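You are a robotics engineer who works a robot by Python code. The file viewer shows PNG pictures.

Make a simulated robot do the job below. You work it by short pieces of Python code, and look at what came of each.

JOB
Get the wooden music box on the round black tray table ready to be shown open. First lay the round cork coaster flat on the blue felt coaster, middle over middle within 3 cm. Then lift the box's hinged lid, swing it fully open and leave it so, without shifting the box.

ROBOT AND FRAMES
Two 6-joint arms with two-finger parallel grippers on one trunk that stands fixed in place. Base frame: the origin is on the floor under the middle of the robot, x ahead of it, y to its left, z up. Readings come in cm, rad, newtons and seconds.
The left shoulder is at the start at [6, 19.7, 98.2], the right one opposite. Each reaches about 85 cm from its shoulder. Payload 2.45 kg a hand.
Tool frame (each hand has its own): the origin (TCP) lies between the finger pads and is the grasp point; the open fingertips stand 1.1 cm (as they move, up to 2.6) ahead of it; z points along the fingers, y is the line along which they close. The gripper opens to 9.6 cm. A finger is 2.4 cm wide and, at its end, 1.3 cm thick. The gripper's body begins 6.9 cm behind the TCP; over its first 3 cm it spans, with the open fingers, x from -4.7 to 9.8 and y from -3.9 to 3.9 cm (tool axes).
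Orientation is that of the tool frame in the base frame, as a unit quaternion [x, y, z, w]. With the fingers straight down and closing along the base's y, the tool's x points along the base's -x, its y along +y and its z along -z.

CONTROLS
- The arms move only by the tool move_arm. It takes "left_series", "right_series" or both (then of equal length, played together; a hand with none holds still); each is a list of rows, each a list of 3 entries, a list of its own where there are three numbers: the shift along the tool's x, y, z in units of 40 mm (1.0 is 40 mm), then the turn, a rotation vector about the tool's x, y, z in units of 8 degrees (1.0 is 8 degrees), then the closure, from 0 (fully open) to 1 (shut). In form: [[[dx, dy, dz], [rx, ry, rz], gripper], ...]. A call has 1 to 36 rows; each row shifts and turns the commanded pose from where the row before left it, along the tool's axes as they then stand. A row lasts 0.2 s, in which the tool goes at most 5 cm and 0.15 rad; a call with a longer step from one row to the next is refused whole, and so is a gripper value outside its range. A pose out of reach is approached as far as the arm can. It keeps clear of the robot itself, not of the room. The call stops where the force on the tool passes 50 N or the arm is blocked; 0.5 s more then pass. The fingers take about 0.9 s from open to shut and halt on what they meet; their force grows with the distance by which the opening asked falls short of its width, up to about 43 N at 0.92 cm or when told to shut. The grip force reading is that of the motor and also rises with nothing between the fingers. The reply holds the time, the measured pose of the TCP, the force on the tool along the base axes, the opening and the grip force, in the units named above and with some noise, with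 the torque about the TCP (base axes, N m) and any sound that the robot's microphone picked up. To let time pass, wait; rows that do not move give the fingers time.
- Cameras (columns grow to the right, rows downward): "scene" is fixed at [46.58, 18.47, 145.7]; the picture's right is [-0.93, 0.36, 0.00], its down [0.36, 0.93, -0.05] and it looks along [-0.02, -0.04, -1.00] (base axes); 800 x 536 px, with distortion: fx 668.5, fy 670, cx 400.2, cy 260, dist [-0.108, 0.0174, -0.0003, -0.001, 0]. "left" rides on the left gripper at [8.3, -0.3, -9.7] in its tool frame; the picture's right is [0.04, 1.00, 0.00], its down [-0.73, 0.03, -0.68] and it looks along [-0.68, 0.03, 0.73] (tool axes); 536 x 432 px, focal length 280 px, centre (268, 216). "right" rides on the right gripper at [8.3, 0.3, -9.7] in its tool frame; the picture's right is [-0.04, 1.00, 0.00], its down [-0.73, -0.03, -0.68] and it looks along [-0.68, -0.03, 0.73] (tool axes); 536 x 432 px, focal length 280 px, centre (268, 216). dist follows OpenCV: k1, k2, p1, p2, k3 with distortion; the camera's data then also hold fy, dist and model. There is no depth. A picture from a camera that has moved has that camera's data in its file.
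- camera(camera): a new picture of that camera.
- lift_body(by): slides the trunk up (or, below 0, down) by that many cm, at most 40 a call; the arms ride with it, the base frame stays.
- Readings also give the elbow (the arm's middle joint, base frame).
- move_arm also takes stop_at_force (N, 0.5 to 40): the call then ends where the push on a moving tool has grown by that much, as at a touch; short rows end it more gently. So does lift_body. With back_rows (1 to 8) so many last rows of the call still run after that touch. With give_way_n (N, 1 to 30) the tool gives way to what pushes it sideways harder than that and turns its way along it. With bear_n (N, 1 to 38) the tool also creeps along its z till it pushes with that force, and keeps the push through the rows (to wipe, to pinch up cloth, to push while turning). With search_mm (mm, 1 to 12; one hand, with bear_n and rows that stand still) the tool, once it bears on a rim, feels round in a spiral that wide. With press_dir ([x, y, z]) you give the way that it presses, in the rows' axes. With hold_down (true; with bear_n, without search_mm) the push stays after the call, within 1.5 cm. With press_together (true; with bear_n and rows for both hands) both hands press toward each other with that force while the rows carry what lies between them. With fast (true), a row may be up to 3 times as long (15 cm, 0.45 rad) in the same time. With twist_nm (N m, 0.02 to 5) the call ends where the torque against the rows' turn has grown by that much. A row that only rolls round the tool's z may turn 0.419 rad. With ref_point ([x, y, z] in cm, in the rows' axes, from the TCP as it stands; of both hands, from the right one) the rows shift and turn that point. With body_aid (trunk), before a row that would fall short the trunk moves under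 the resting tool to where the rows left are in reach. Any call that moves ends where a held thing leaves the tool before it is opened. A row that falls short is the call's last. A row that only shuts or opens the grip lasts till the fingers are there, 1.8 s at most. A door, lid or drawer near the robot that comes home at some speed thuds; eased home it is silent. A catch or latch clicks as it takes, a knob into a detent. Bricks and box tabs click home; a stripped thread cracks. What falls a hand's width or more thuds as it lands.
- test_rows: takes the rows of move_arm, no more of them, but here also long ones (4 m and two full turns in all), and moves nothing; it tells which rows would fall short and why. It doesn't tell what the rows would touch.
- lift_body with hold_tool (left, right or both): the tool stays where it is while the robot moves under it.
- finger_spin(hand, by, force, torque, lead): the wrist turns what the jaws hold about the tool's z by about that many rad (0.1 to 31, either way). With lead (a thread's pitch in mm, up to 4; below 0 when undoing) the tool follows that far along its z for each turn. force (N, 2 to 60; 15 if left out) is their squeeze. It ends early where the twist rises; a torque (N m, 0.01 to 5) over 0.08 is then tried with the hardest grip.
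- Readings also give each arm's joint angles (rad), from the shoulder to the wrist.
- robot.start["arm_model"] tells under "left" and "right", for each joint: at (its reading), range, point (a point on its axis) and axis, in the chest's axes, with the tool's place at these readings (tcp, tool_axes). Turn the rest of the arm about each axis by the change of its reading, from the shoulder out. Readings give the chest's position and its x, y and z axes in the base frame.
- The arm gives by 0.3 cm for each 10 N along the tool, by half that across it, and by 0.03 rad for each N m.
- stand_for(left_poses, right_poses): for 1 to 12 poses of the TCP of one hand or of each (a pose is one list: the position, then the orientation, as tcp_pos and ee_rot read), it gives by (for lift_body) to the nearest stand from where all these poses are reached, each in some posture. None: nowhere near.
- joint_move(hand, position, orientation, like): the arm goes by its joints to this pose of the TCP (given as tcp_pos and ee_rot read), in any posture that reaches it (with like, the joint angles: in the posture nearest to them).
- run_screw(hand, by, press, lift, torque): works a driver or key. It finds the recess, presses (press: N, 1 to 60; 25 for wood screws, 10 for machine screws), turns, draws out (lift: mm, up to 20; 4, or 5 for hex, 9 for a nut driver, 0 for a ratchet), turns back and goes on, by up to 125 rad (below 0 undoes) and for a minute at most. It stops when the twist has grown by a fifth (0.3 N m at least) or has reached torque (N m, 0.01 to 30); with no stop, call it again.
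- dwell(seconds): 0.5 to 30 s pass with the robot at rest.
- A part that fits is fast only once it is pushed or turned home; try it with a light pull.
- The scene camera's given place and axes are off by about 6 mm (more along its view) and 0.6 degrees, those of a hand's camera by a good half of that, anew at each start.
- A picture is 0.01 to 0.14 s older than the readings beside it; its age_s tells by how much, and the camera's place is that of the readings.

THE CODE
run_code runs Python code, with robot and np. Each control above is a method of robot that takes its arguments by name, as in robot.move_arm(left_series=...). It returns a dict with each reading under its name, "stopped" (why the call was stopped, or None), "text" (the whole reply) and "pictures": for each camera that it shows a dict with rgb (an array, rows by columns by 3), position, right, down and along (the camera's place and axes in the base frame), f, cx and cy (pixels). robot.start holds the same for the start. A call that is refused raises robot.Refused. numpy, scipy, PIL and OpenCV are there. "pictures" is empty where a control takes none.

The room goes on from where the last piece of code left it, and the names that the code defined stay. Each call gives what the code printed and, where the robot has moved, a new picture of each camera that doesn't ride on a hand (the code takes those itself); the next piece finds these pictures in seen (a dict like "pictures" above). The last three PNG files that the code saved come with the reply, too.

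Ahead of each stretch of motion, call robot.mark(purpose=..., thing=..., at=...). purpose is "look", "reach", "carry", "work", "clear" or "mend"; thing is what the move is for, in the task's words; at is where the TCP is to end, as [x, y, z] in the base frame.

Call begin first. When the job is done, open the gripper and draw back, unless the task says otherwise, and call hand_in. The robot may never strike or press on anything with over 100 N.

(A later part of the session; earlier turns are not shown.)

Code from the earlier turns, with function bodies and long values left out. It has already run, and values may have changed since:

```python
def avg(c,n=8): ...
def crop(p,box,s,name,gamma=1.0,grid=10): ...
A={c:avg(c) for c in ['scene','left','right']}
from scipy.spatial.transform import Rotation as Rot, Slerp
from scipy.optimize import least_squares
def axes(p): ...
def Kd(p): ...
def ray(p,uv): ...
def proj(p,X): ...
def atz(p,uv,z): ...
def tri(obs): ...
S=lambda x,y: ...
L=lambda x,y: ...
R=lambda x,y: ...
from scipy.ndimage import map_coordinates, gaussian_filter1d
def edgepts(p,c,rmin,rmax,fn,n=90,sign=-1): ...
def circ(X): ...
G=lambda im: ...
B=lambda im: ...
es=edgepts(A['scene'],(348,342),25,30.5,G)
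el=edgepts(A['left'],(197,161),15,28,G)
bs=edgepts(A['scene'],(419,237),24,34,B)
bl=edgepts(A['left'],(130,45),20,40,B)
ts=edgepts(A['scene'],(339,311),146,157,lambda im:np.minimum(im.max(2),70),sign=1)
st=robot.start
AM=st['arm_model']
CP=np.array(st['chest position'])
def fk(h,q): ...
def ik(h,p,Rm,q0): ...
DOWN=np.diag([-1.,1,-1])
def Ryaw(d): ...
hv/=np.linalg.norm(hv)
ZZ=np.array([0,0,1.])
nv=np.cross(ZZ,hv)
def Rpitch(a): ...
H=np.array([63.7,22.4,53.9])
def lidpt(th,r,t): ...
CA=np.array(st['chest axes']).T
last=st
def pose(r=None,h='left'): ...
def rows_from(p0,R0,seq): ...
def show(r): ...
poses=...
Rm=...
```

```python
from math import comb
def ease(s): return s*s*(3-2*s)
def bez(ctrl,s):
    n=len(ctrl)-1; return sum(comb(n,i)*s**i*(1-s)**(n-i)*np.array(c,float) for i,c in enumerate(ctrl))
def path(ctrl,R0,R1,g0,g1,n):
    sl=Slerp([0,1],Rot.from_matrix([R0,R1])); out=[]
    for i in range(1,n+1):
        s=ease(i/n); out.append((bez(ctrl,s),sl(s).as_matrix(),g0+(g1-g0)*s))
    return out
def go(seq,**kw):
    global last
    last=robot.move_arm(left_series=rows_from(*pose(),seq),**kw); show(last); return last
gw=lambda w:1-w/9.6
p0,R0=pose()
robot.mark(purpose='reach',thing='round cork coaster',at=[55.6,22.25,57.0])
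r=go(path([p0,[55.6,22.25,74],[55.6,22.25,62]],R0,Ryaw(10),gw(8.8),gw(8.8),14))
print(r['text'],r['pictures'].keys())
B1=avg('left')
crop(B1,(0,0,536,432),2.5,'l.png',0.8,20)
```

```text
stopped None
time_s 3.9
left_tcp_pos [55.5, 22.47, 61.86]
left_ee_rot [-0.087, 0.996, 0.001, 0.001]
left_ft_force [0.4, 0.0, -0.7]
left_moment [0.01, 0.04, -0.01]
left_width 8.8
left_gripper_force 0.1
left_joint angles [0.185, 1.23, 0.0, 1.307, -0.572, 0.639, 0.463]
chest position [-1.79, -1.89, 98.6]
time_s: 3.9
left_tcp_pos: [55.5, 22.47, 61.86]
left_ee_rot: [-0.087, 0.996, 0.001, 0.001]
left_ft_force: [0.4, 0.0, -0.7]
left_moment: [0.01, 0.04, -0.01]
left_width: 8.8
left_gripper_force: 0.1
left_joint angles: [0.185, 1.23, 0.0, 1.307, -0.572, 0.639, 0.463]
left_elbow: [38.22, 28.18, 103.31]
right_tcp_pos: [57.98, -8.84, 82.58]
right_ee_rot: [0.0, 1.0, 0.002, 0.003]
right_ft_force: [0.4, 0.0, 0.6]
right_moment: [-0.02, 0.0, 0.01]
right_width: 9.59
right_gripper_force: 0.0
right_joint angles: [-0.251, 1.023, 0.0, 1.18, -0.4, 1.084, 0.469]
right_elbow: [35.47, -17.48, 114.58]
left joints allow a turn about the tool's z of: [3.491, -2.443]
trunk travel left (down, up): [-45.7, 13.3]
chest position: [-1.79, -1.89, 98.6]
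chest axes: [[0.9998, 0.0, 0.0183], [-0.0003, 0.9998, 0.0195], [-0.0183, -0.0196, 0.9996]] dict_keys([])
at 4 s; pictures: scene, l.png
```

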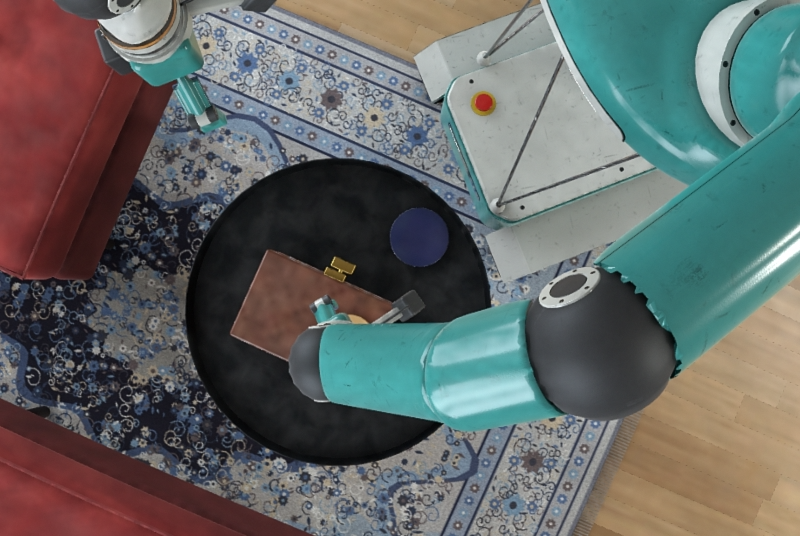

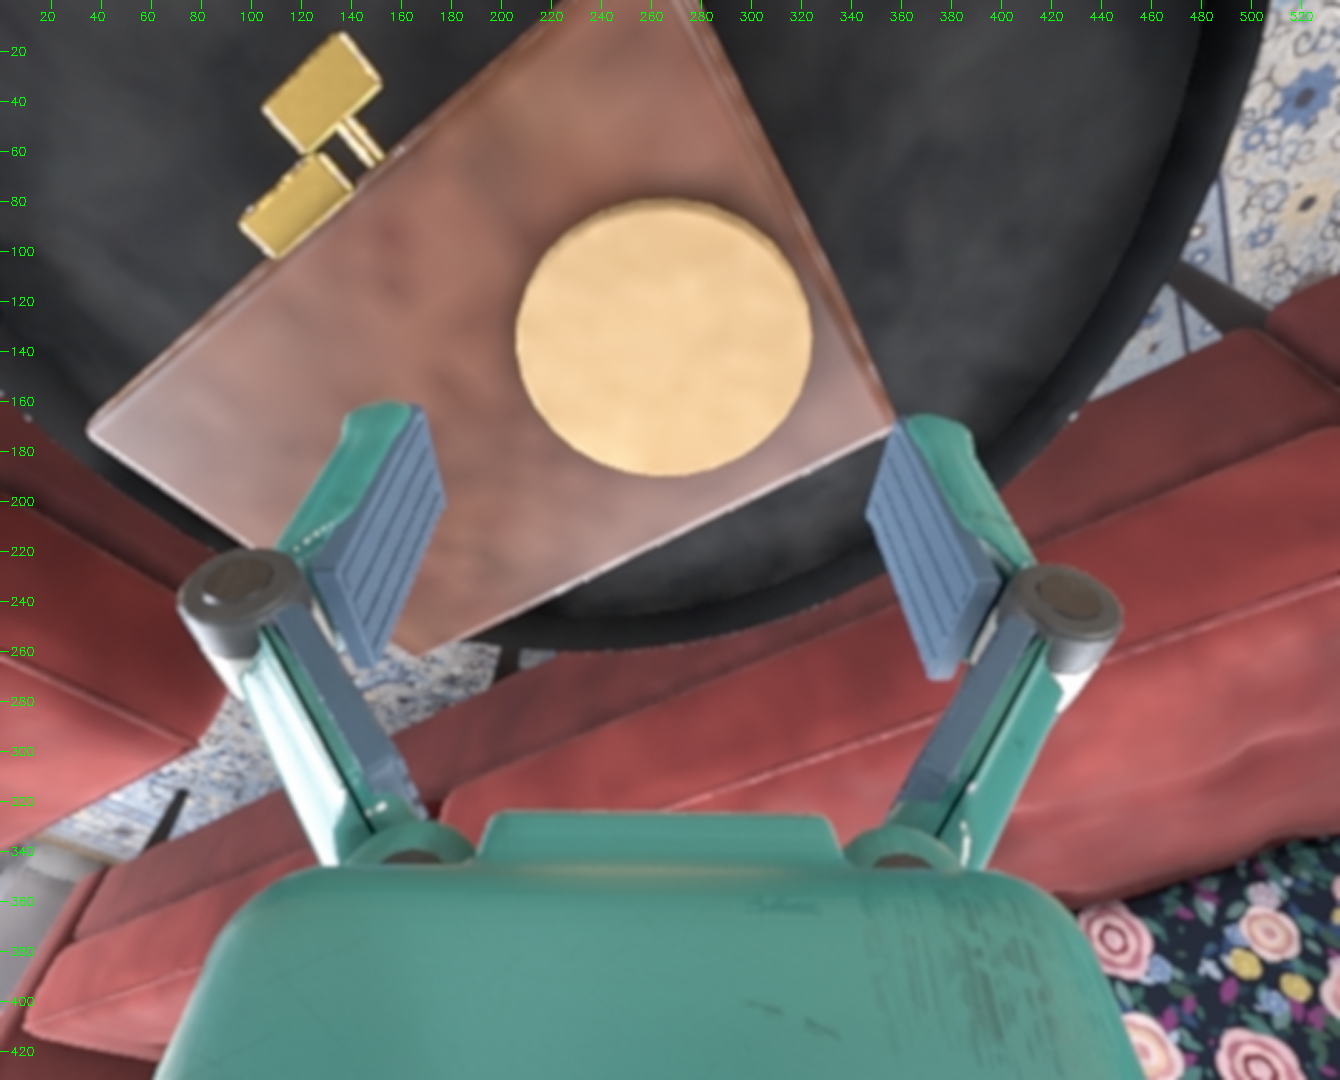

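```python
crop(B1,(25,0,205,280),5,'a.png',1,10)
crop(B1,(195,60,415,280),6,'b.png',1.2,10)
crop(A['left'],(100,150,440,290),4,'c.png',1,10)
print({k:v for k,v in B1.items() if k!='rgb'})
print(B1['rgb'][72:92,262:272].mean(1).round())
print(robot.camera(camera='left').keys())
```

```text
{'position': array([47.28, 20.51, 71.58]), 'right': array([-2.128e-01,  9.771e-01, -2.000e-04]), 'down': array([0.716 , 0.1562, 0.6804]), 'along': array([ 0.6648,  0.1447, -0.7329]), 'f': 280.5, 'cx': 268.0, 'cy': 216.0, 'age_s': 0.04}
[[107.  71.  61.]
 [102.  67.  57.]
 [ 95.  63.  53.]
 [ 89.  58.  48.]
 [ 84.  54.  44.]
 [ 79.  51.  39.]
 [ 83.  54.  38.]
 [104.  74.  51.]
 [129.  96.  65.]
 [145. 109.  72.]
 [165. 126.  84.]
 [188. 147. 100.]
 [213. 169. 119.]
 [232. 187. 134.]
 [238. 192. 138.]
 [237. 191. 136.]
 [235. 189. 134.]
 [234. 188. 134.]
 [233. 188. 133.]
 [233. 187. 133.]]
dict_keys(['stopped', 'text', 'taken', 'pictures'])
at 4 s; pictures: a.png, b.png, c.png
```

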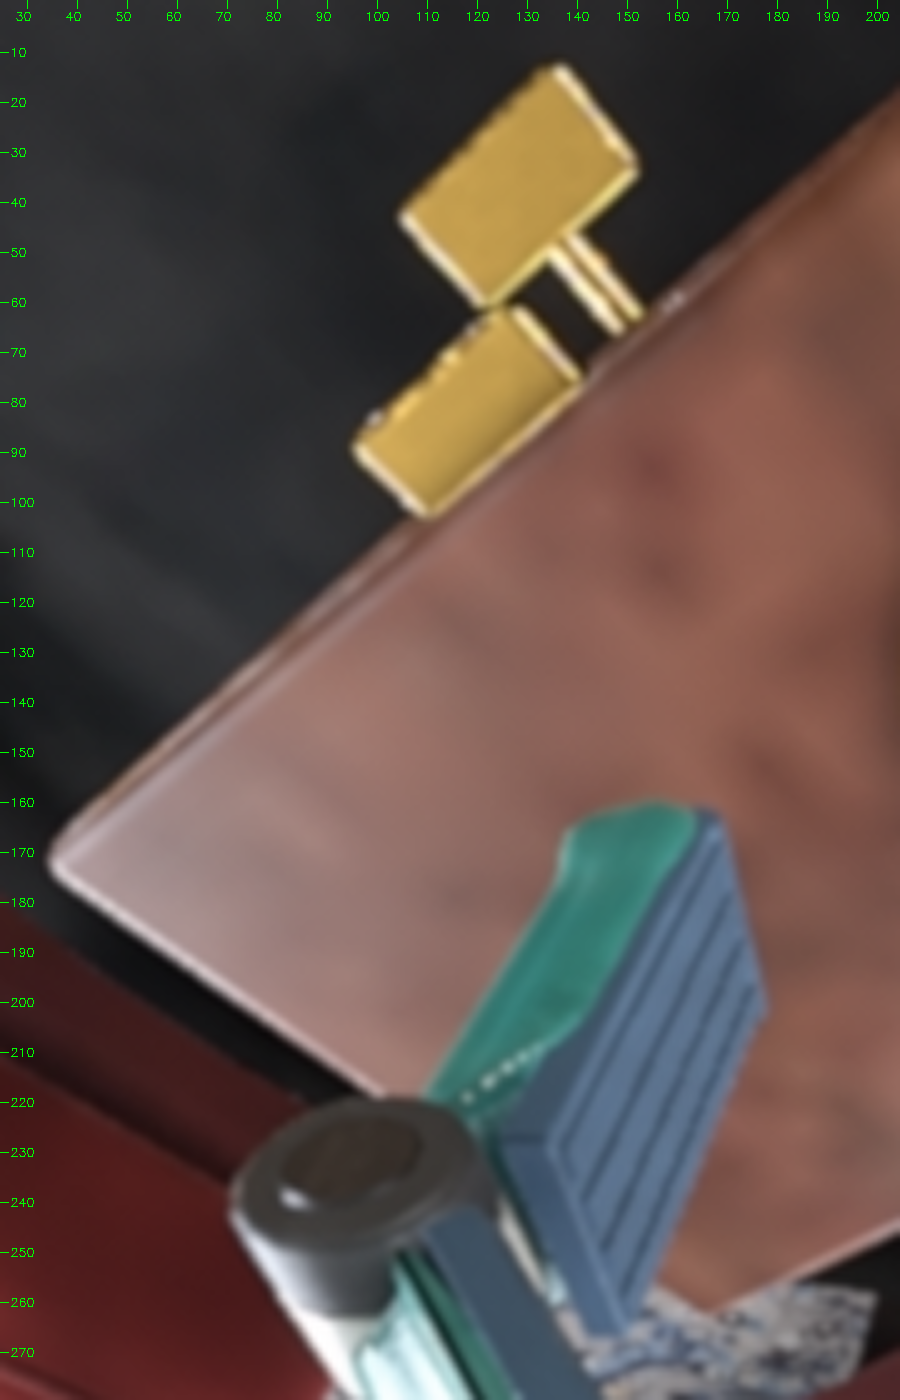

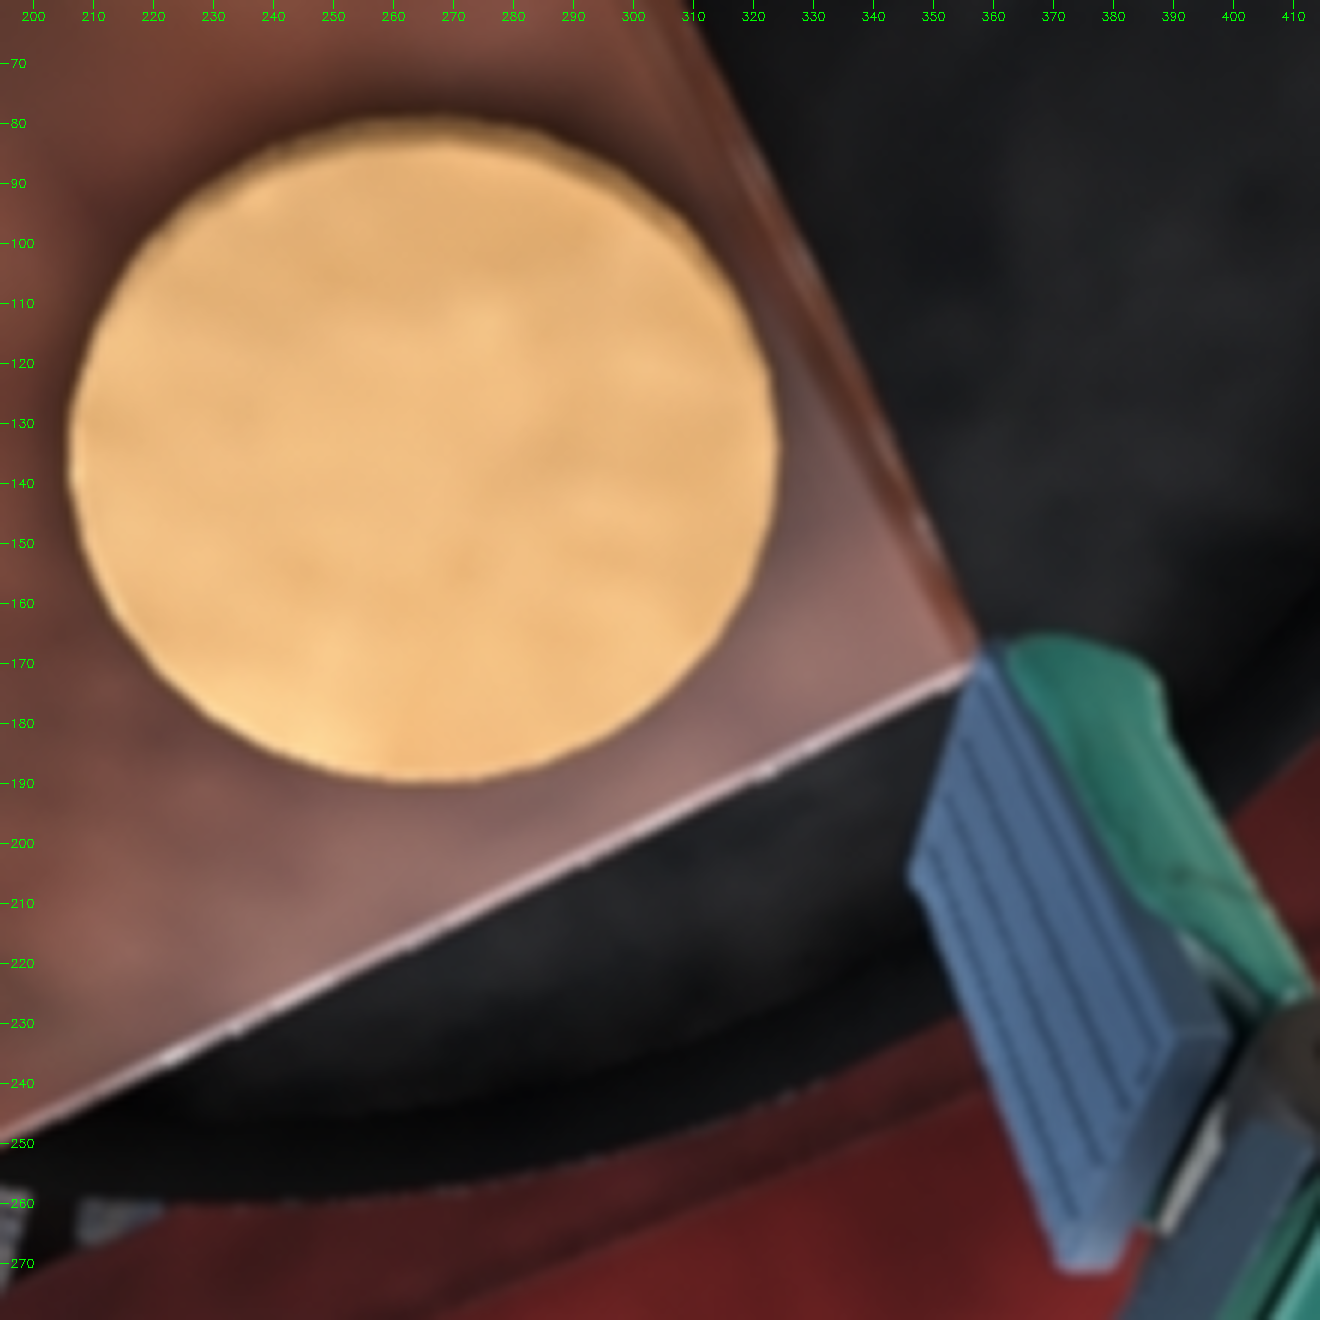

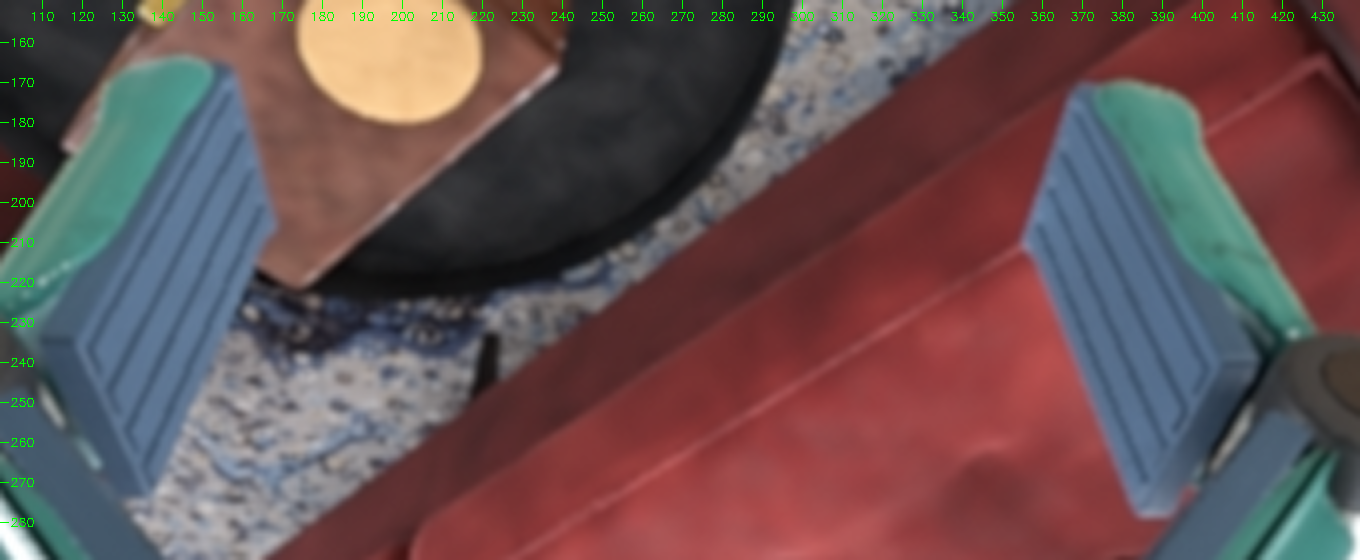

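```python
a5=lambda x,y:np.array([25+x/5-.5,y/5-.5]); b6=lambda x,y:np.array([195+x/6-.5,60+y/6-.5]); c4=lambda x,y:np.array([100+x/4-.5,150+y/4-.5])
# nominal mount
mounts=[]
for r_,p_ in [(st,A['left']),(last,B1)]:
    t,Rm=pose(r_); mounts.append((Rm.T@(p_['position']-t),Rm.T@axes(p_))); print(mounts[-1])
Mp=np.mean([m[0] for m in mounts],0); MR=Rot.from_matrix([m[1] for m in mounts]).mean().as_matrix()
TOOLCAM=dict(position=Mp,right=MR[:,0],down=MR[:,1],along=MR[:,2],f=280.5,cx=268.,cy=216.)
def adj(p,x):
    M=axes(p); q=dict(p); q['position']=p['position']+M@x[:3]; M2=M@Rot.from_rotvec(x[3:]).as_matrix()
    q['right'],q['down'],q['along']=M2.T; return q
views={'S':(A['scene'],'s'),'L':(A['left'],'l'),'R':(A['right'],'r'),'B1':(B1,'l')}
obs={'backfar':{'S':S(66,662)[1],'L':L(560,1143)[1],'R':R(563,1024)[1],'B1':a5(708,1318)},
'backnear':{'S':S(987,1080)[1],'L':L(1082,698)[1],'B1':b6(968,678)},
'frontnear':{'S':S(1253,478)[1],'L':L(592,268)[1]},
'frontfar':{'S':S(328,68)[1],'L':L(80,855)[1],'R':R(249,586)[1],'B1':a5(45,870)},
'keynearin':{'S':S(925,245)[1],'L':L(389,358)[1],'B1':a5(642,172)},
'keyfarout':{'S':S(803,112)[1],'L':L(231,412)[1],'B1':a5(396,217)},
'tabnearin':{'S':S(863,297)[1],'L':L(360,527)[1],'B1':a5(587,387)},
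'tabnearout':{'S':S(886,249)[1],'L':L(316,490)[1],'B1':a5(509,302)},
'tabfarout':{'S':S(745,186)[1],'L':L(232,582)[1],'R':R(660,106)[1],'B1':a5(349,450)},
'tabfarin':{'S':S(724,240)[1],'L':L(278,616)[1],'R':R(695,163)[1],'B1':a5(427,523)},
'keyfarin':{'S':S(775,178)[1],'L':L(298,465)[1],'R':R(498,58)[1],'B1':a5(484,312)}}
eb=edgepts(B1,(265,136),48,64,G,n=60)
circs={'cork':{'S':es[::6],'L':el[2:42:5],'B1':eb[::3]},'blue':{'S':bs[::6],'L':bl[::6]}}
pads=[(9.58,[((1,-1,0),c4(232,66)),((-1,-1,0),c4(277,226)),((1,1,0),c4(1072,86)),((-1,1,0),c4(1023,244)),((1,-1,1),c4(72,340)),((1,1,1),c4(1224,364))]),
(8.8,[((1,-1,0),a5(720,812)),((-1,-1,0),a5(768,1012)),((1,1,0),b6(979,644)),((-1,1,0),b6(906,880)),((1,-1,1),a5(545,1140)),((1,1,1),b6(1178,1034))])]
def bundle():
    cams=['s','l','r']; vn=list(views); pn=list(obs); cn=list(circs)
    x0=np.r_[np.zeros(18),np.zeros(6*len(vn)),np.ravel([tri([(views[v][0],uv) for v,uv in obs[k].items()])[0] for k in pn]),np.ravel([{'cork':[55.6,22.2,55.6,3.75],'blue':[41,11.8,45.4,4.5]}[k] for k in cn]),[1.15,3.8],[1.3]*len(pads)]
    def un(x):
        i=18; C={c:x[6*j:6*j+6] for j,c in enumerate(cams)}
        Vx={v:x[i+6*j:i+6*j+6] for j,v in enumerate(vn)}; i+=6*len(vn)
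        X={k:x[i+3*j:i+3*j+3] for j,k in enumerate(pn)}; i+=3*len(pn)
        Q={k:x[i+4*j:i+4*j+4] for j,k in enumerate(cn)}; i+=4*len(cn)
        return C,Vx,X,Q,x[i:]
    def f(x):
        C,Vx,X,Q,g=un(x); res=[C['s']/[.35,.35,.6,.006,.006,.006],C['l']/([.2]*3+[.004]*3),C['r']/([.2]*3+[.004]*3)]
        V={v:adj(adj(views[v][0],C[views[v][1]]),Vx[v]) for v in vn}
        res+=[Vx[v]/([.04]*3+[.0012]*3) for v in vn]
        for k in pn:
            for v,uv in obs[k].items(): res.append((proj(V[v],X[k])-uv)/(.5 if v in 'SL' else 1.))
        for k in cn:
            for v,e in circs[k].items(): res.append((np.linalg.norm(atz(V[v],e,Q[k][2])[:,:2]-Q[k][:2],axis=1)-Q[k][3])/(.15 if v=='L' else .06))
        T=adj(TOOLCAM,C['l'])
        for j,(w,o) in enumerate(pads):
            for (sx,sy,sz),uv in o: res.append((proj(T,[sx*g[0],sy*w/2,g[2+j]-sz*g[1]])-uv)/1.)
        res.append([(g[2]-1.08)/.08])
        return np.concatenate(res)
    s=least_squares(f,x0,x_scale='jac'); C,Vx,X,Q,g=un(s.x)
    print('rms',np.sqrt(np.mean(s.fun**2)))
    for d in (C,X,Q):
        for k,v in d.items(): print(k,v.round(3))
    print('pads',g.round(2))
    return C,{v:adj(adj(views[v][0],C[views[v][1]]),Vx[v]) for v in vn},X,Q
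np.set_printoptions(suppress=True)
C,V,X,Q=bundle()
for dz in [0,.4,.6,.8,1,1.2]:
    print(dz,proj(V['B1'],Q['cork'][:3]+Q['cork'][3]*Ryaw(10)[:,0]-[0,0,dz]))
```

```text
(array([ 8.41257117, -0.30311743, -9.70064771]), array([[ 3.84250621e-02, -7.35622339e-01, -6.76301182e-01],
       [ 9.99261261e-01,  2.78342985e-02,  2.64987623e-02],
       [-6.68712584e-04, -6.76819789e-01,  7.36148441e-01]]))
(array([ 8.41424782, -0.48747117, -9.73915835]), array([[ 0.04024014, -0.73373602, -0.67824198],
       [ 0.99918814,  0.03087313,  0.02588272],
       [ 0.00194836, -0.67873286,  0.73438267]]))
rms 0.6996551478564824
s [ 0.134 -0.024 -0.654 -0.006 -0.006 -0.001]
l [0.26  0.209 0.178 0.004 0.002 0.006]
r [ 0.016 -0.056  0.083  0.001 -0.    -0.   ]
backfar [71.429 15.715 54.188]
backnear [57.351 29.769 54.245]
frontnear [48.127 20.723 54.061]
frontfar [62.288  6.637 54.416]
keynearin [52.989 13.839 48.019]
keyfarout [54.298 10.292 48.254]
tabnearin [54.123 14.646 53.541]
tabnearout [53.345 13.891 53.54 ]
tabfarout [55.463 11.737 53.638]
tabfarin [56.206 12.556 53.71 ]
keyfarin [55.371 11.398 48.307]
cork [56.234 22.59  54.784  3.834]
blue [41.551 12.016 44.63   4.537]
pads [1.23 4.35 1.08 1.44]
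0 [267.01451082  80.9461835 ]
0.4 [266.99723808  78.69935684]
0.6 [266.98883622  77.6064491 ]
0.8 [266.9805851  76.5331487]
1 [266.97248069  75.4789327 ]
1.2 [266.96451912  74.44329655]
at 4 s; pictures: none, as the robot has not moved
```

```python
import inspect
TOOLCAM['position']=np.array([8.33,-.33,-9.71])
VS=np.array([.1]*3+[.003]*3)
def bundle():
    cams=['s','l','r']; vn=list(views); pn=list(obs); cn=list(circs)
    x0=np.r_[np.zeros(18),np.zeros(6*len(vn)),np.ravel([tri([(views[v][0],uv) for v,uv in obs[k].items()])[0] for k in pn]),np.ravel([{'cork':[55.6,22.2,55.6,3.75],'blue':[41,11.8,45.4,4.5]}[k] for k in cn]),[1.15,3.8],[1.3]*len(pads)]
    def un(x):
        i=18; C={c:x[6*j:6*j+6] for j,c in enumerate(cams)}
        Vx={v:x[i+6*j:i+6*j+6] for j,v in enumerate(vn)}; i+=6*len(vn)
        X={k:x[i+3*j:i+3*j+3] for j,k in enumerate(pn)}; i+=3*len(pn)
        Q={k:x[i+4*j:i+4*j+4] for j,k in enumerate(cn)}; i+=4*len(cn)
        return C,Vx,X,Q,x[i:]
    def f(x):
        C,Vx,X,Q,g=un(x); res=[C['s']/[.35,.35,.6,.006,.006,.006],C['l']/([.2]*3+[.004]*3),C['r']/([.2]*3+[.004]*3)]
        V={v:adj(adj(views[v][0],C[views[v][1]]),Vx[v]) for v in vn}
        res+=[Vx[v]/VS for v in vn]
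        for k in pn:
            for v,uv in obs[k].items(): res.append((proj(V[v],X[k])-uv)/(.5 if v in 'SL' else 1.))
        for k in cn:
            for v,e in circs[k].items(): res.append((np.linalg.norm(atz(V[v],e,Q[k][2])[:,:2]-Q[k][:2],axis=1)-Q[k][3])/(.15 if v=='L' else .06))
        T=adj(TOOLCAM,C['l'])
        for j,(w,o) in enumerate(pads):
            for (sx,sy,sz),uv in o: res.append((proj(T,[sx*g[0],sy*w/2,g[2+j]-sz*g[1]])-uv)/1.)
        res.append([(g[2]-1.08)/.1])
        res.append(np.diff([X[k][2] for k in ['backfar','backnear','frontnear','frontfar','backfar']])/.1)
        return np.concatenate(res)
    s=least_squares(f,x0,x_scale='jac',loss='soft_l1'); C,Vx,X,Q,g=un(s.x)
    print('rms',np.sqrt(np.mean(s.fun**2)))
    for d in (C,Vx,X,Q):
        for k,v in d.items(): print(k,v.round(3))
    print('pads',g.round(2))
    return C,{v:adj(adj(views[v][0],C[views[v][1]]),Vx[v]) for v in vn},X,Q
C,V,X,Q=bundle()
for z in [54.8,55.3,55.8]: print(z,circ(atz(adj(B1,C['l']),eb,z)),circ(atz(B1,eb,z)))
```

```text
rms 0.693695375831754
s [ 0.134 -0.037 -0.633 -0.004 -0.004 -0.001]
l [0.212 0.194 0.092 0.007 0.001 0.006]
r [-0.016 -0.081  0.023  0.002  0.    -0.001]
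S [ 0.01  -0.003 -0.012 -0.001 -0.001 -0.   ]
L [-0.019  0.063  0.03  -0.001  0.001 -0.001]
R [-0.004 -0.019  0.006  0.001  0.    -0.   ]
B1 [ 0.027 -0.034 -0.015  0.001 -0.     0.002]
backfar [71.205 15.654 54.298]
backnear [57.196 29.709 54.308]
frontnear [47.945 20.672 54.315]
frontfar [62.161  6.551 54.354]
keynearin [52.813 13.778 48.096]
keyfarout [54.134 10.241 48.287]
tabnearin [53.96  14.591 53.614]
tabnearout [53.181 13.838 53.623]
tabfarout [55.309 11.677 53.684]
tabfarin [56.052 12.497 53.751]
keyfarin [55.201 11.331 48.332]
cork [56.073 22.519 54.85   3.824]
blue [41.394 11.952 44.776  4.531]
pads [1.23 4.36 1.08 1.44]
54.8 (array([56.15, 22.52,  3.86]), np.float64(0.019)) (array([56.13, 22.24,  3.86]), np.float64(0.025))
55.3 (array([55.89, 22.46,  3.74]), np.float64(0.018)) (array([55.86, 22.19,  3.75]), np.float64(0.024))
55.8 (array([55.63, 22.41,  3.63]), np.float64(0.017)) (array([55.6 , 22.14,  3.63]), np.float64(0.024))
at 4 s; pictures: none, as the robot has not moved
```

```python
p0,R0=pose()
robot.mark(purpose='reach',thing='round cork coaster',at=[55.9,22.5,56.1])
seq=[(np.array([x,22.5,z]),R0,gw(8.8)) for x,z in [(55.65,60.8),(55.85,59.0),(55.9,57.6),(55.9,57.1),(55.9,56.8)]]+[(np.array([55.9,22.5,z]),R0,gw(8.8)) for z in np.arange(56.6,55.1,-.15)]
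r=go(seq,stop_at_force=2.5)
print(r['text'][:300])
B2=avg('left')
crop(B2,(0,0,536,300),2.5,'l.png',0.9,20)
```

```text
stopped stopped in row 11 (left hand): the force on the tool changed by as much as was asked; the commanded pose now lies on the row's line, as far along as the tool got
time_s 7.7
left_tcp_pos [55.91, 22.5, 56.2]
left_ee_rot [-0.087, 0.996, 0.0, 0.001]
left_ft_force [0.7, 1.6, 1.1]
left_moment [-0.02, 0.0, 0.0]
left_width 8.8
left_gripper_force 0.2
left_joint angles [0.218, 1.389, 0.0, 1.155, -0.583, 0.623, 0.442]
chest position [-1.81, -1.9, 98.59]
time_s: 7.7
left_tcp_pos: [55.91, 22.5, 56.2]
left_ee_rot: [-0.087, 0.996, 0.0, 0.001]
left_ft_force: [0.7, 1.6, 1.1]
left_moment: [-0.02, 0.0, 0.0]
left_width: 8.8
left_gripper_force: 0.2
left_joint angles: [0.218, 1.389, 0.0, 1.155, -0.583, 0.623, 0.442]
left_elbow: [38.76, 27.53, 98.32]
right_tcp
at 8 s; pictures: scene, l.png
```

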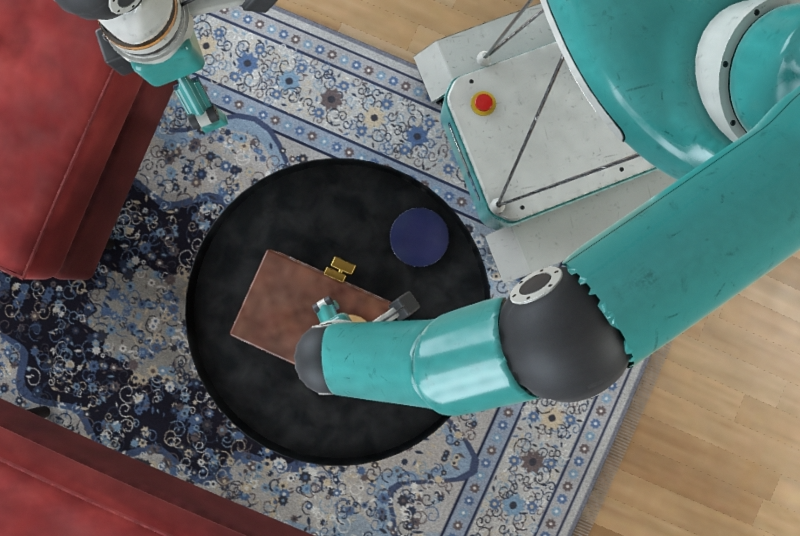

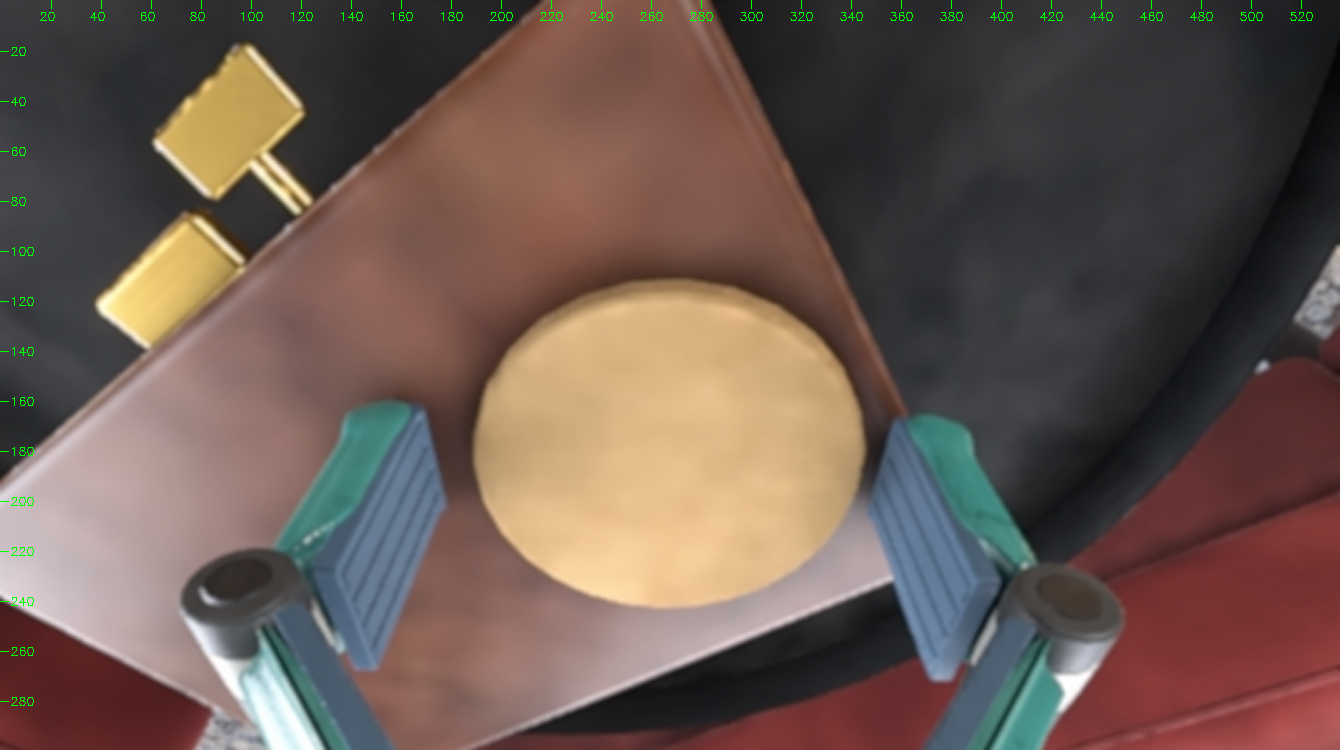

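```python
ztouch=last['left_tcp_pos'][2]; rB2=last
p0,R0=pose()
robot.mark(purpose='reach',thing='round cork coaster',at=[55.9,22.7,56.7])
ty=R0[:,1]
r=go([(p0+.1*ty+[0,0,.35],R0,gw(8.4)),(p0+.2*ty+[0,0,.53],R0,gw(7.9)),(p0+.2*ty+[0,0,.55],R0,gw(7.5)),(p0+.2*ty+[0,0,.55],R0,gw(7.0)),(p0+.2*ty+[0,0,.55],R0,gw(7.0))])
B3=avg('left')
crop(B3,(130,80,410,290),4,'l.png',0.9,20)
```

```text
stopped None
time_s 9.5
left_tcp_pos [55.87, 22.73, 56.75]
left_ee_rot [-0.085, 0.996, -0.001, 0.002]
left_ft_force [-0.5, 0.5, 1.2]
left_moment [0.01, -0.04, -0.01]
left_width 7.58
left_gripper_force 21.2
left_joint angles [0.222, 1.372, 0.0, 1.171, -0.581, 0.62, 0.431]
chest position [-1.81, -1.9, 98.6]
at 10 s; pictures: scene, l.png
```

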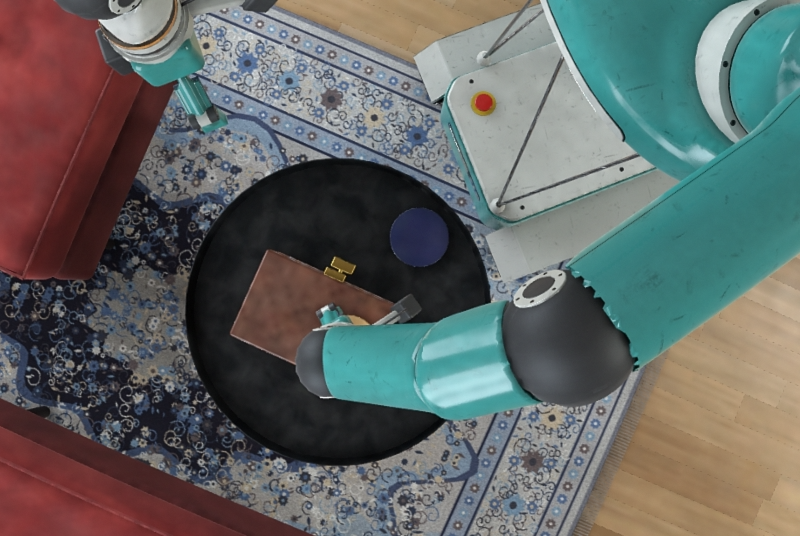

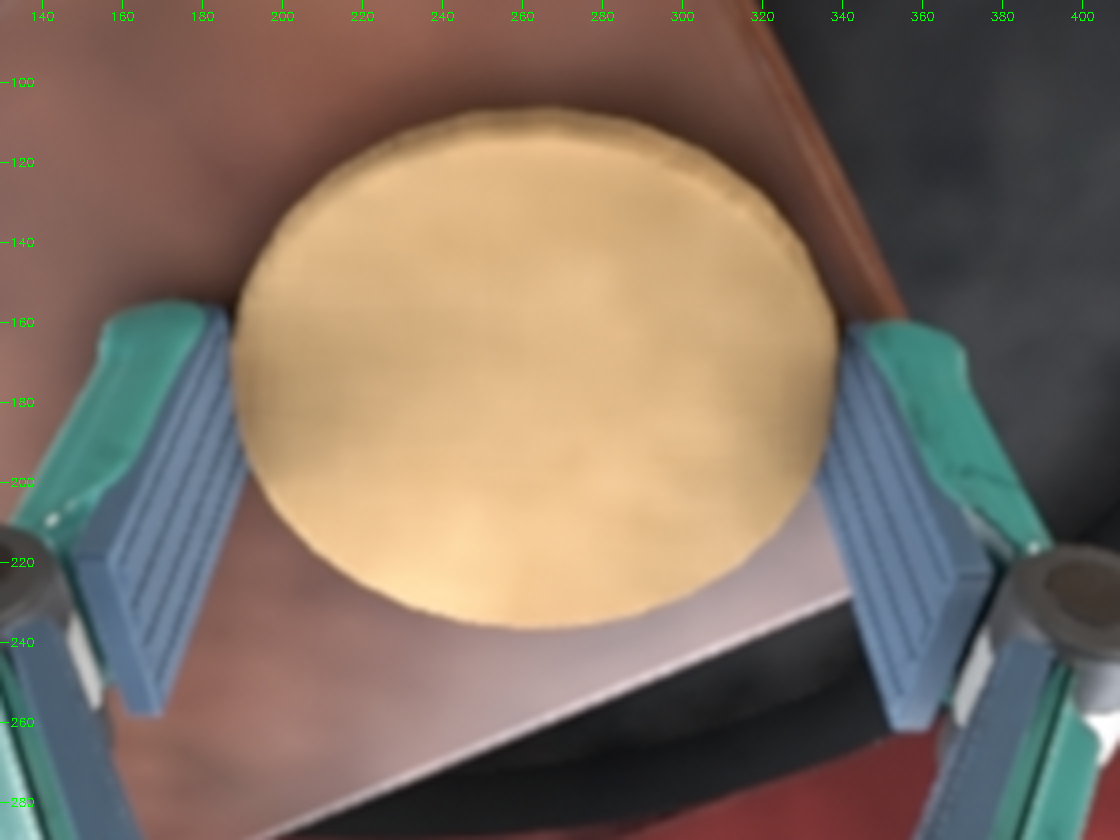

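```python
rB3=last
p0,R0=pose()
robot.mark(purpose='carry',thing='round cork coaster',at=[41.3,11.95,47.0])
seq=path([p0,p0+[0,0,8],[41.3,11.95,66],[41.3,11.95,58],[41.3,11.95,49.8]],R0,R0,gw(7.0),gw(7.0),16)
print(np.array([s[0] for s in seq]).round(1))
r=go(seq)
B4=avg('left'); rB4=last
crop(B4,(0,0,536,330),2.5,'l.png',0.7,20)
```

```text
[[55.9 22.7 57.1]
 [55.7 22.6 58. ]
 [55.2 22.2 59.4]
 [54.2 21.5 60.7]
 [52.5 20.2 61.9]
 [50.4 18.7 62.6]
 [48.1 16.9 62.7]
 [45.9 15.3 62.1]
 [44.  14.  60.8]
 [42.7 13.  59. ]
 [41.9 12.4 56.9]
 [41.5 12.1 54.8]
 [41.3 12.  52.8]
 [41.3 12.  51.2]
 [41.3 12.  50.2]
 [41.3 12.  49.8]]
stopped None
time_s 13.2
left_tcp_pos [41.32, 11.69, 49.72]
left_ee_rot [-0.086, 0.996, 0.0, 0.005]
left_ft_force [0.0, -0.2, -0.6]
left_moment [0.01, -0.01, -0.02]
left_width 7.58
left_gripper_force 21.3
left_joint angles [0.091, 1.456, 0.0, 1.709, -1.703, 0.333, 1.791]
chest position [-1.81, -1.9, 98.6]
at 13 s; pictures: scene, l.png
```

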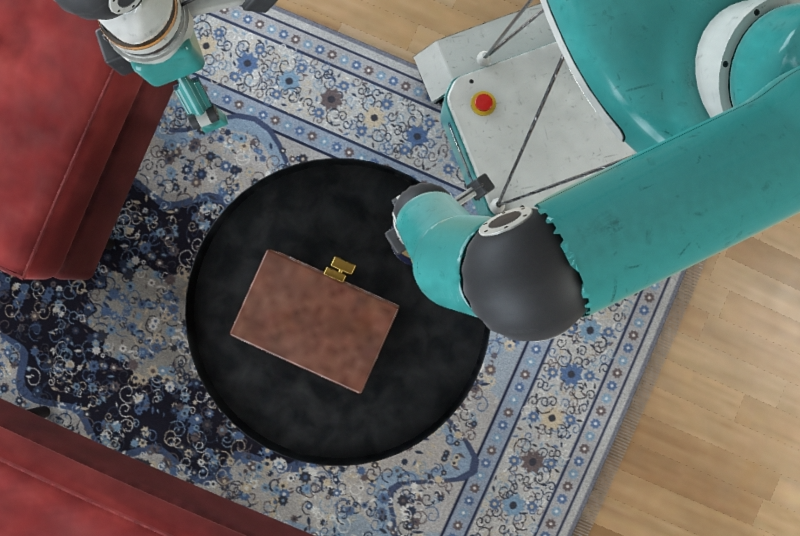

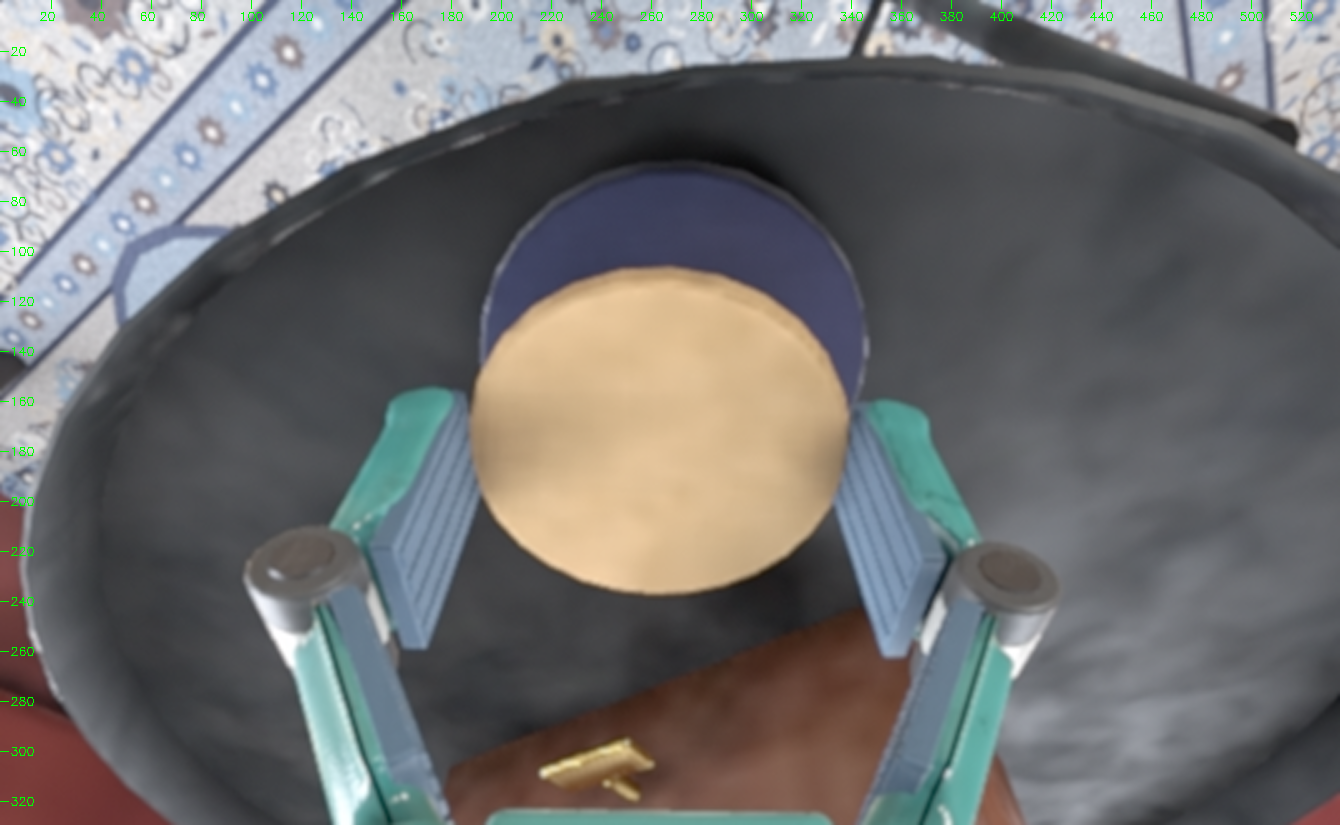

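```python
e=np.array([[481,355],[490,300],[520,238],[580,184],[675,166],[770,187],[833,246],[862,305],[868,350],[861,400]])/2.5-.5
for z in [44.8,45.1,45.4]: print(z,circ(atz(adj(B4,C['l']),e,z)))
bc=circ(atz(adj(B4,C['l']),e,45.1))[0]
assert np.linalg.norm(bc[:2]-[41.3,11.9])<.6
p0,R0=pose()
robot.mark(purpose='carry',thing='round cork coaster',at=[float(bc[0]),float(bc[1]),47.1])
seq=[(np.array([bc[0],bc[1],z]),R0,gw(7.0)) for z in [49.1,48.5,48.1,47.8]+list(np.arange(47.6,46.3,-.15))]
r=go(seq,stop_at_force=2.5)
B5=avg('left'); rB5=last
crop(B5,(100,40,440,330),3.5,'l.png',0.7,20)
```

```text
44.8 (array([41.31, 12.04,  4.44]), np.float64(0.036))
45.1 (array([41.14, 12.  ,  4.35]), np.float64(0.035))
45.4 (array([40.97, 11.96,  4.26]), np.float64(0.035))
stopped stopped in row 13 (left hand): the force on the tool changed by as much as was asked; the commanded pose now lies on the row's line, as far along as the tool got
time_s 16.3
left_tcp_pos [41.14, 12.1, 46.79]
left_ee_rot [-0.086, 0.996, 0.0, 0.005]
left_ft_force [-0.3, 0.6, 2.1]
left_moment [-0.03, 0.0, -0.01]
left_width 7.58
left_gripper_force 21.8
left_joint angles [0.124, 1.534, 0.0, 1.632, -1.738, 0.333, 1.791]
chest position [-1.82, -1.9, 98.59]
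at 16 s; pictures: scene, l.png
```

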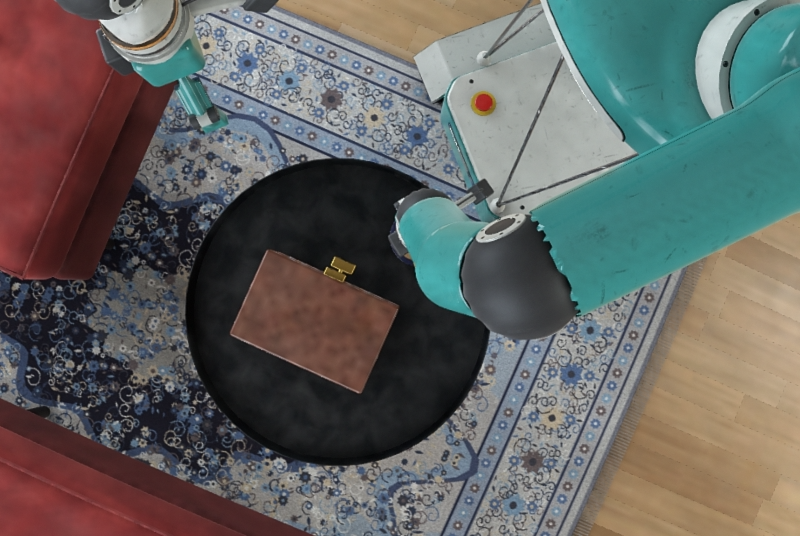

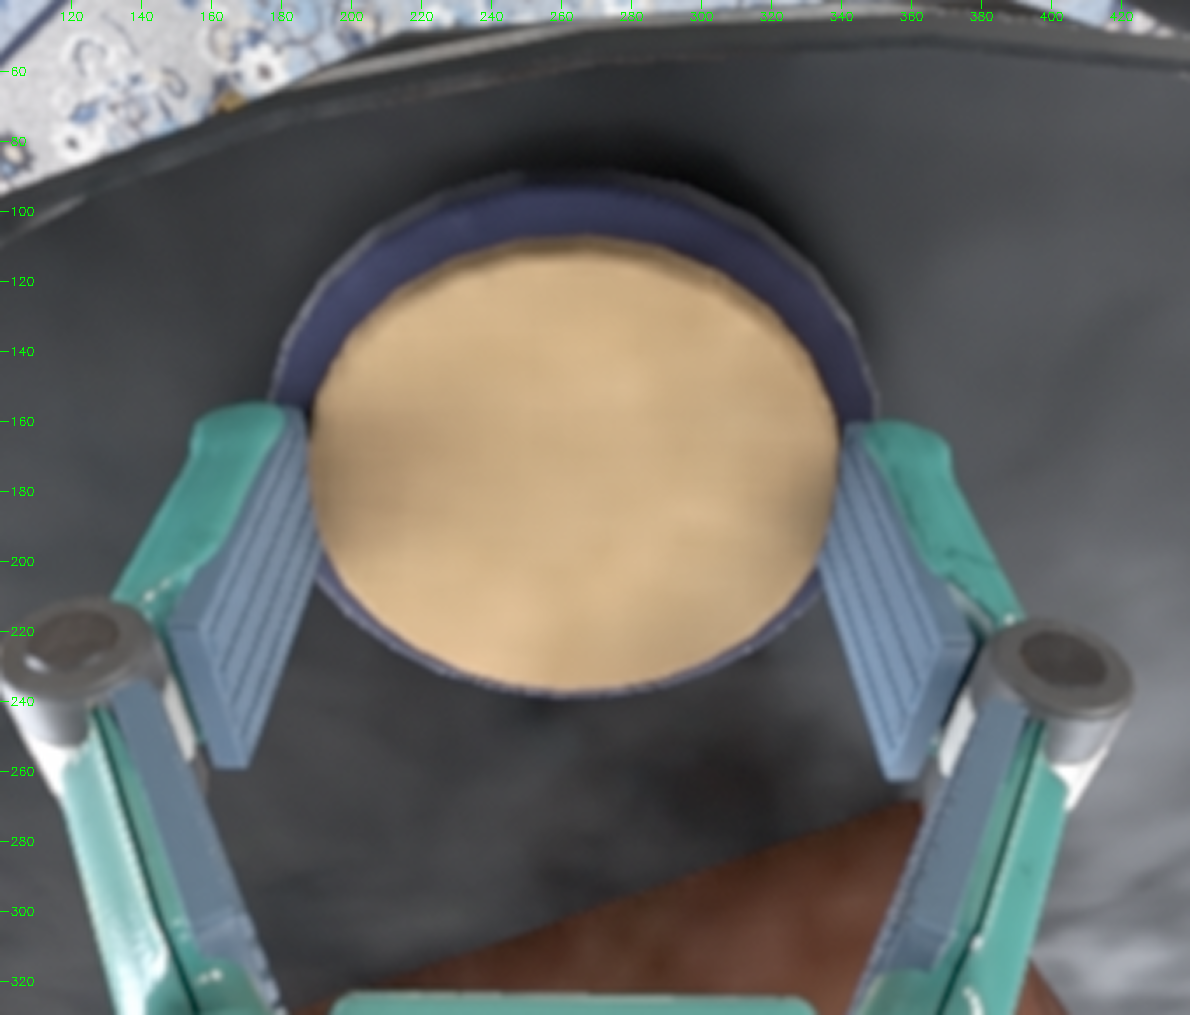

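```python
views['B2']=(B2,'l'); q25=lambda x,y:np.array([x,y])/2.5-.5
obs['tabnearout']['B2']=q25(191,211); obs['tabfarout']['B2']=q25(93,305)
obs['keynearin']['B2']=q25(306,112); obs['keyfarout']['B2']=q25(151,145); obs['keyfarin']['B2']=q25(214,202)
e2=edgepts(B2,(267,180),56,82,G,n=40); circs['cork']['B2']=np.r_[e2[0:22:2],e2[38:39]]
pads.append((7.58,[((1,-1,0),np.array([130+225/4-.5,80+309/4-.5])),((1,1,0),np.array([130+845/4-.5,80+324/4-.5])),((1,-1,1),np.array([130+105/4-.5,80+557/4-.5])),((1,1,1),np.array([130+958/4-.5,80+573/4-.5]))]))
C,V,X,Q=bundle()
Y={k:np.mean([atz(V[v],uv,X[k][2]+54.6-X['backfar'][2]) for v,uv in obs[k].items()],0) for k in obs}
hv=(Y['backnear']-Y['backfar'])+(Y['frontnear']-Y['frontfar']); hv[2]=0; hv/=np.linalg.norm(hv); nv=np.cross(ZZ,hv)
H=(Y['backnear']+Y['backfar'])/2; H[2]=53.5
print(H,hv,nv)
for k in Y: print(k,np.round([(Y[k]-H)@nv,(Y[k]-H)@hv,Y[k][2]],2))
ext=lambda w:2.6-5.5*(1-np.sqrt(1-(-.187+w/11)**2))
def tcp_for(T,a,w):
    Rm=Rpitch(a); return T-Rm@np.array([0,-w/2,ext(w)]),Rm
pp,Rp=tcp_for(lidpt(0,16.3,-.3),25,3.0)
p0,R0=pose()
seq=[(p0,R0,gw(8.0)),(p0+[0,0,.1],R0,gw(8.6)),(p0+[0,0,.4],R0,gw(8.6)),(p0+[0,0,1.3],R0,gw(8.6)),(p0+[0,0,2.7],R0,gw(8.6))]
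p1=seq[-1][0]; n=17; sl=Slerp([0,1],Rot.from_matrix([R0,Rp]))
for i in range(1,n+1):
    s=i/n; seq.append((bez([p1,p1+[0,0,6.5],pp+4*nv+[0,0,1.5],pp],1-(1-s)**1.5),sl(ease(s)).as_matrix(),gw(8.6-5.6*ease(min(1,s*1.3)))))
for p,Rm,g in seq:
    w=9.6*(1-g); print(p.round(1),(p+Rm@[0,-w/2-1.3,ext(w)]).round(1))
rows=rows_from(p0,R0,seq); print(max(np.linalg.norm(r[1]) for r in rows)*np.radians(8))
print(robot.test_rows(left_series=rows)['text'])
```

```text
rms 1.7692942934062321
s [ 0.13  -0.003 -0.606 -0.004 -0.003 -0.002]
l [0.203 0.246 0.097 0.011 0.002 0.007]
r [-0.001 -0.085  0.016  0.002  0.    -0.001]
S [ 0.01  -0.    -0.012 -0.001 -0.001 -0.   ]
L [-0.011  0.102  0.041 -0.003  0.001 -0.002]
R [-0.    -0.02   0.004  0.001  0.    -0.   ]
B1 [ 0.071 -0.02   0.002  0.     0.001  0.002]
B2 [-0.046 -0.034 -0.028  0.002 -0.001  0.   ]
backfar [71.191 15.726 54.263]
backnear [57.203 29.77  54.279]
frontnear [47.94  20.732 54.288]
frontfar [62.153  6.62  54.32 ]
keynearin [52.757 13.848 48.289]
keyfarout [54.137 10.317 48.266]
tabnearin [53.947 14.66  53.615]
tabnearout [53.155 13.91  53.686]
tabfarout [55.299 11.737 53.626]
tabfarin [56.044 12.561 53.728]
keyfarin [55.19  11.394 48.232]
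cork [56.054 22.586 54.867  3.818]
blue [41.38  12.018 44.756  4.531]
pads [1.22 4.37 1.09 1.44 1.91]
[63.98363411 22.73109228 53.5       ] [-0.70736544  0.70684803  0.        ] [-0.70684803 -0.70736544  0.        ]
backfar [ 0.02 -9.84 54.6 ]
backnear [-0.02  9.84 54.62]
frontnear [12.77 10.03 54.63]
frontfar [12.73 -9.91 54.66]
keynearin [14.2   1.83 48.63]
keyfarout [15.75 -1.66 48.6 ]
tabnearin [12.82  1.55 53.95]
tabnearout [13.88  1.62 54.02]
tabfarout [13.95 -1.49 53.96]
tabfarin [12.87 -1.47 54.07]
keyfarin [14.25 -1.7  48.57]
[41.1 12.1 46.8] [42.1  6.9 45.1]
[41.1 12.1 46.9] [42.1  6.6 45.4]
[41.1 12.1 47.2] [42.1  6.6 45.7]
[41.1 12.1 48.1] [42.1  6.6 46.6]
[41.1 12.1 49.5] [42.1  6.6 48. ]
[41.3 12.  51.1] [42.2  6.5 49.5]
[41.7 11.7 52.4] [42.5  6.4 50.5]
[42.3 11.4 53.4] [43.   6.3 51.2]
[43.1 10.9 54.3] [43.5  6.3 51.7]
[44.  10.5 55. ] [44.2  6.4 51.9]
[44.9 10.1 55.5] [45.   6.6 52. ]
[45.8  9.7 55.8] [45.8  6.9 52.1]
[46.7  9.5 56. ] [46.7  7.3 52.1]
[47.5  9.3 56.2] [47.6  7.8 52.2]
[48.3  9.1 56.2] [48.5  8.3 52.3]
[49.   9.1 56.2] [49.3  8.7 52.3]
[49.6  9.2 56.2] [50.1  9.2 52.3]
[50.1  9.3 56.1] [50.7  9.6 52.3]
[50.6  9.5 55.9] [51.2 10.  52.2]
[50.9  9.7 55.8] [51.6 10.4 52.1]
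[51.1  9.9 55.7] [51.9 10.7 52.1]
[51.3 10.  55.6] [52.1 10.8 52. ]
0.1274932315885072
every row is in reach
at 16 s; pictures: scene
```

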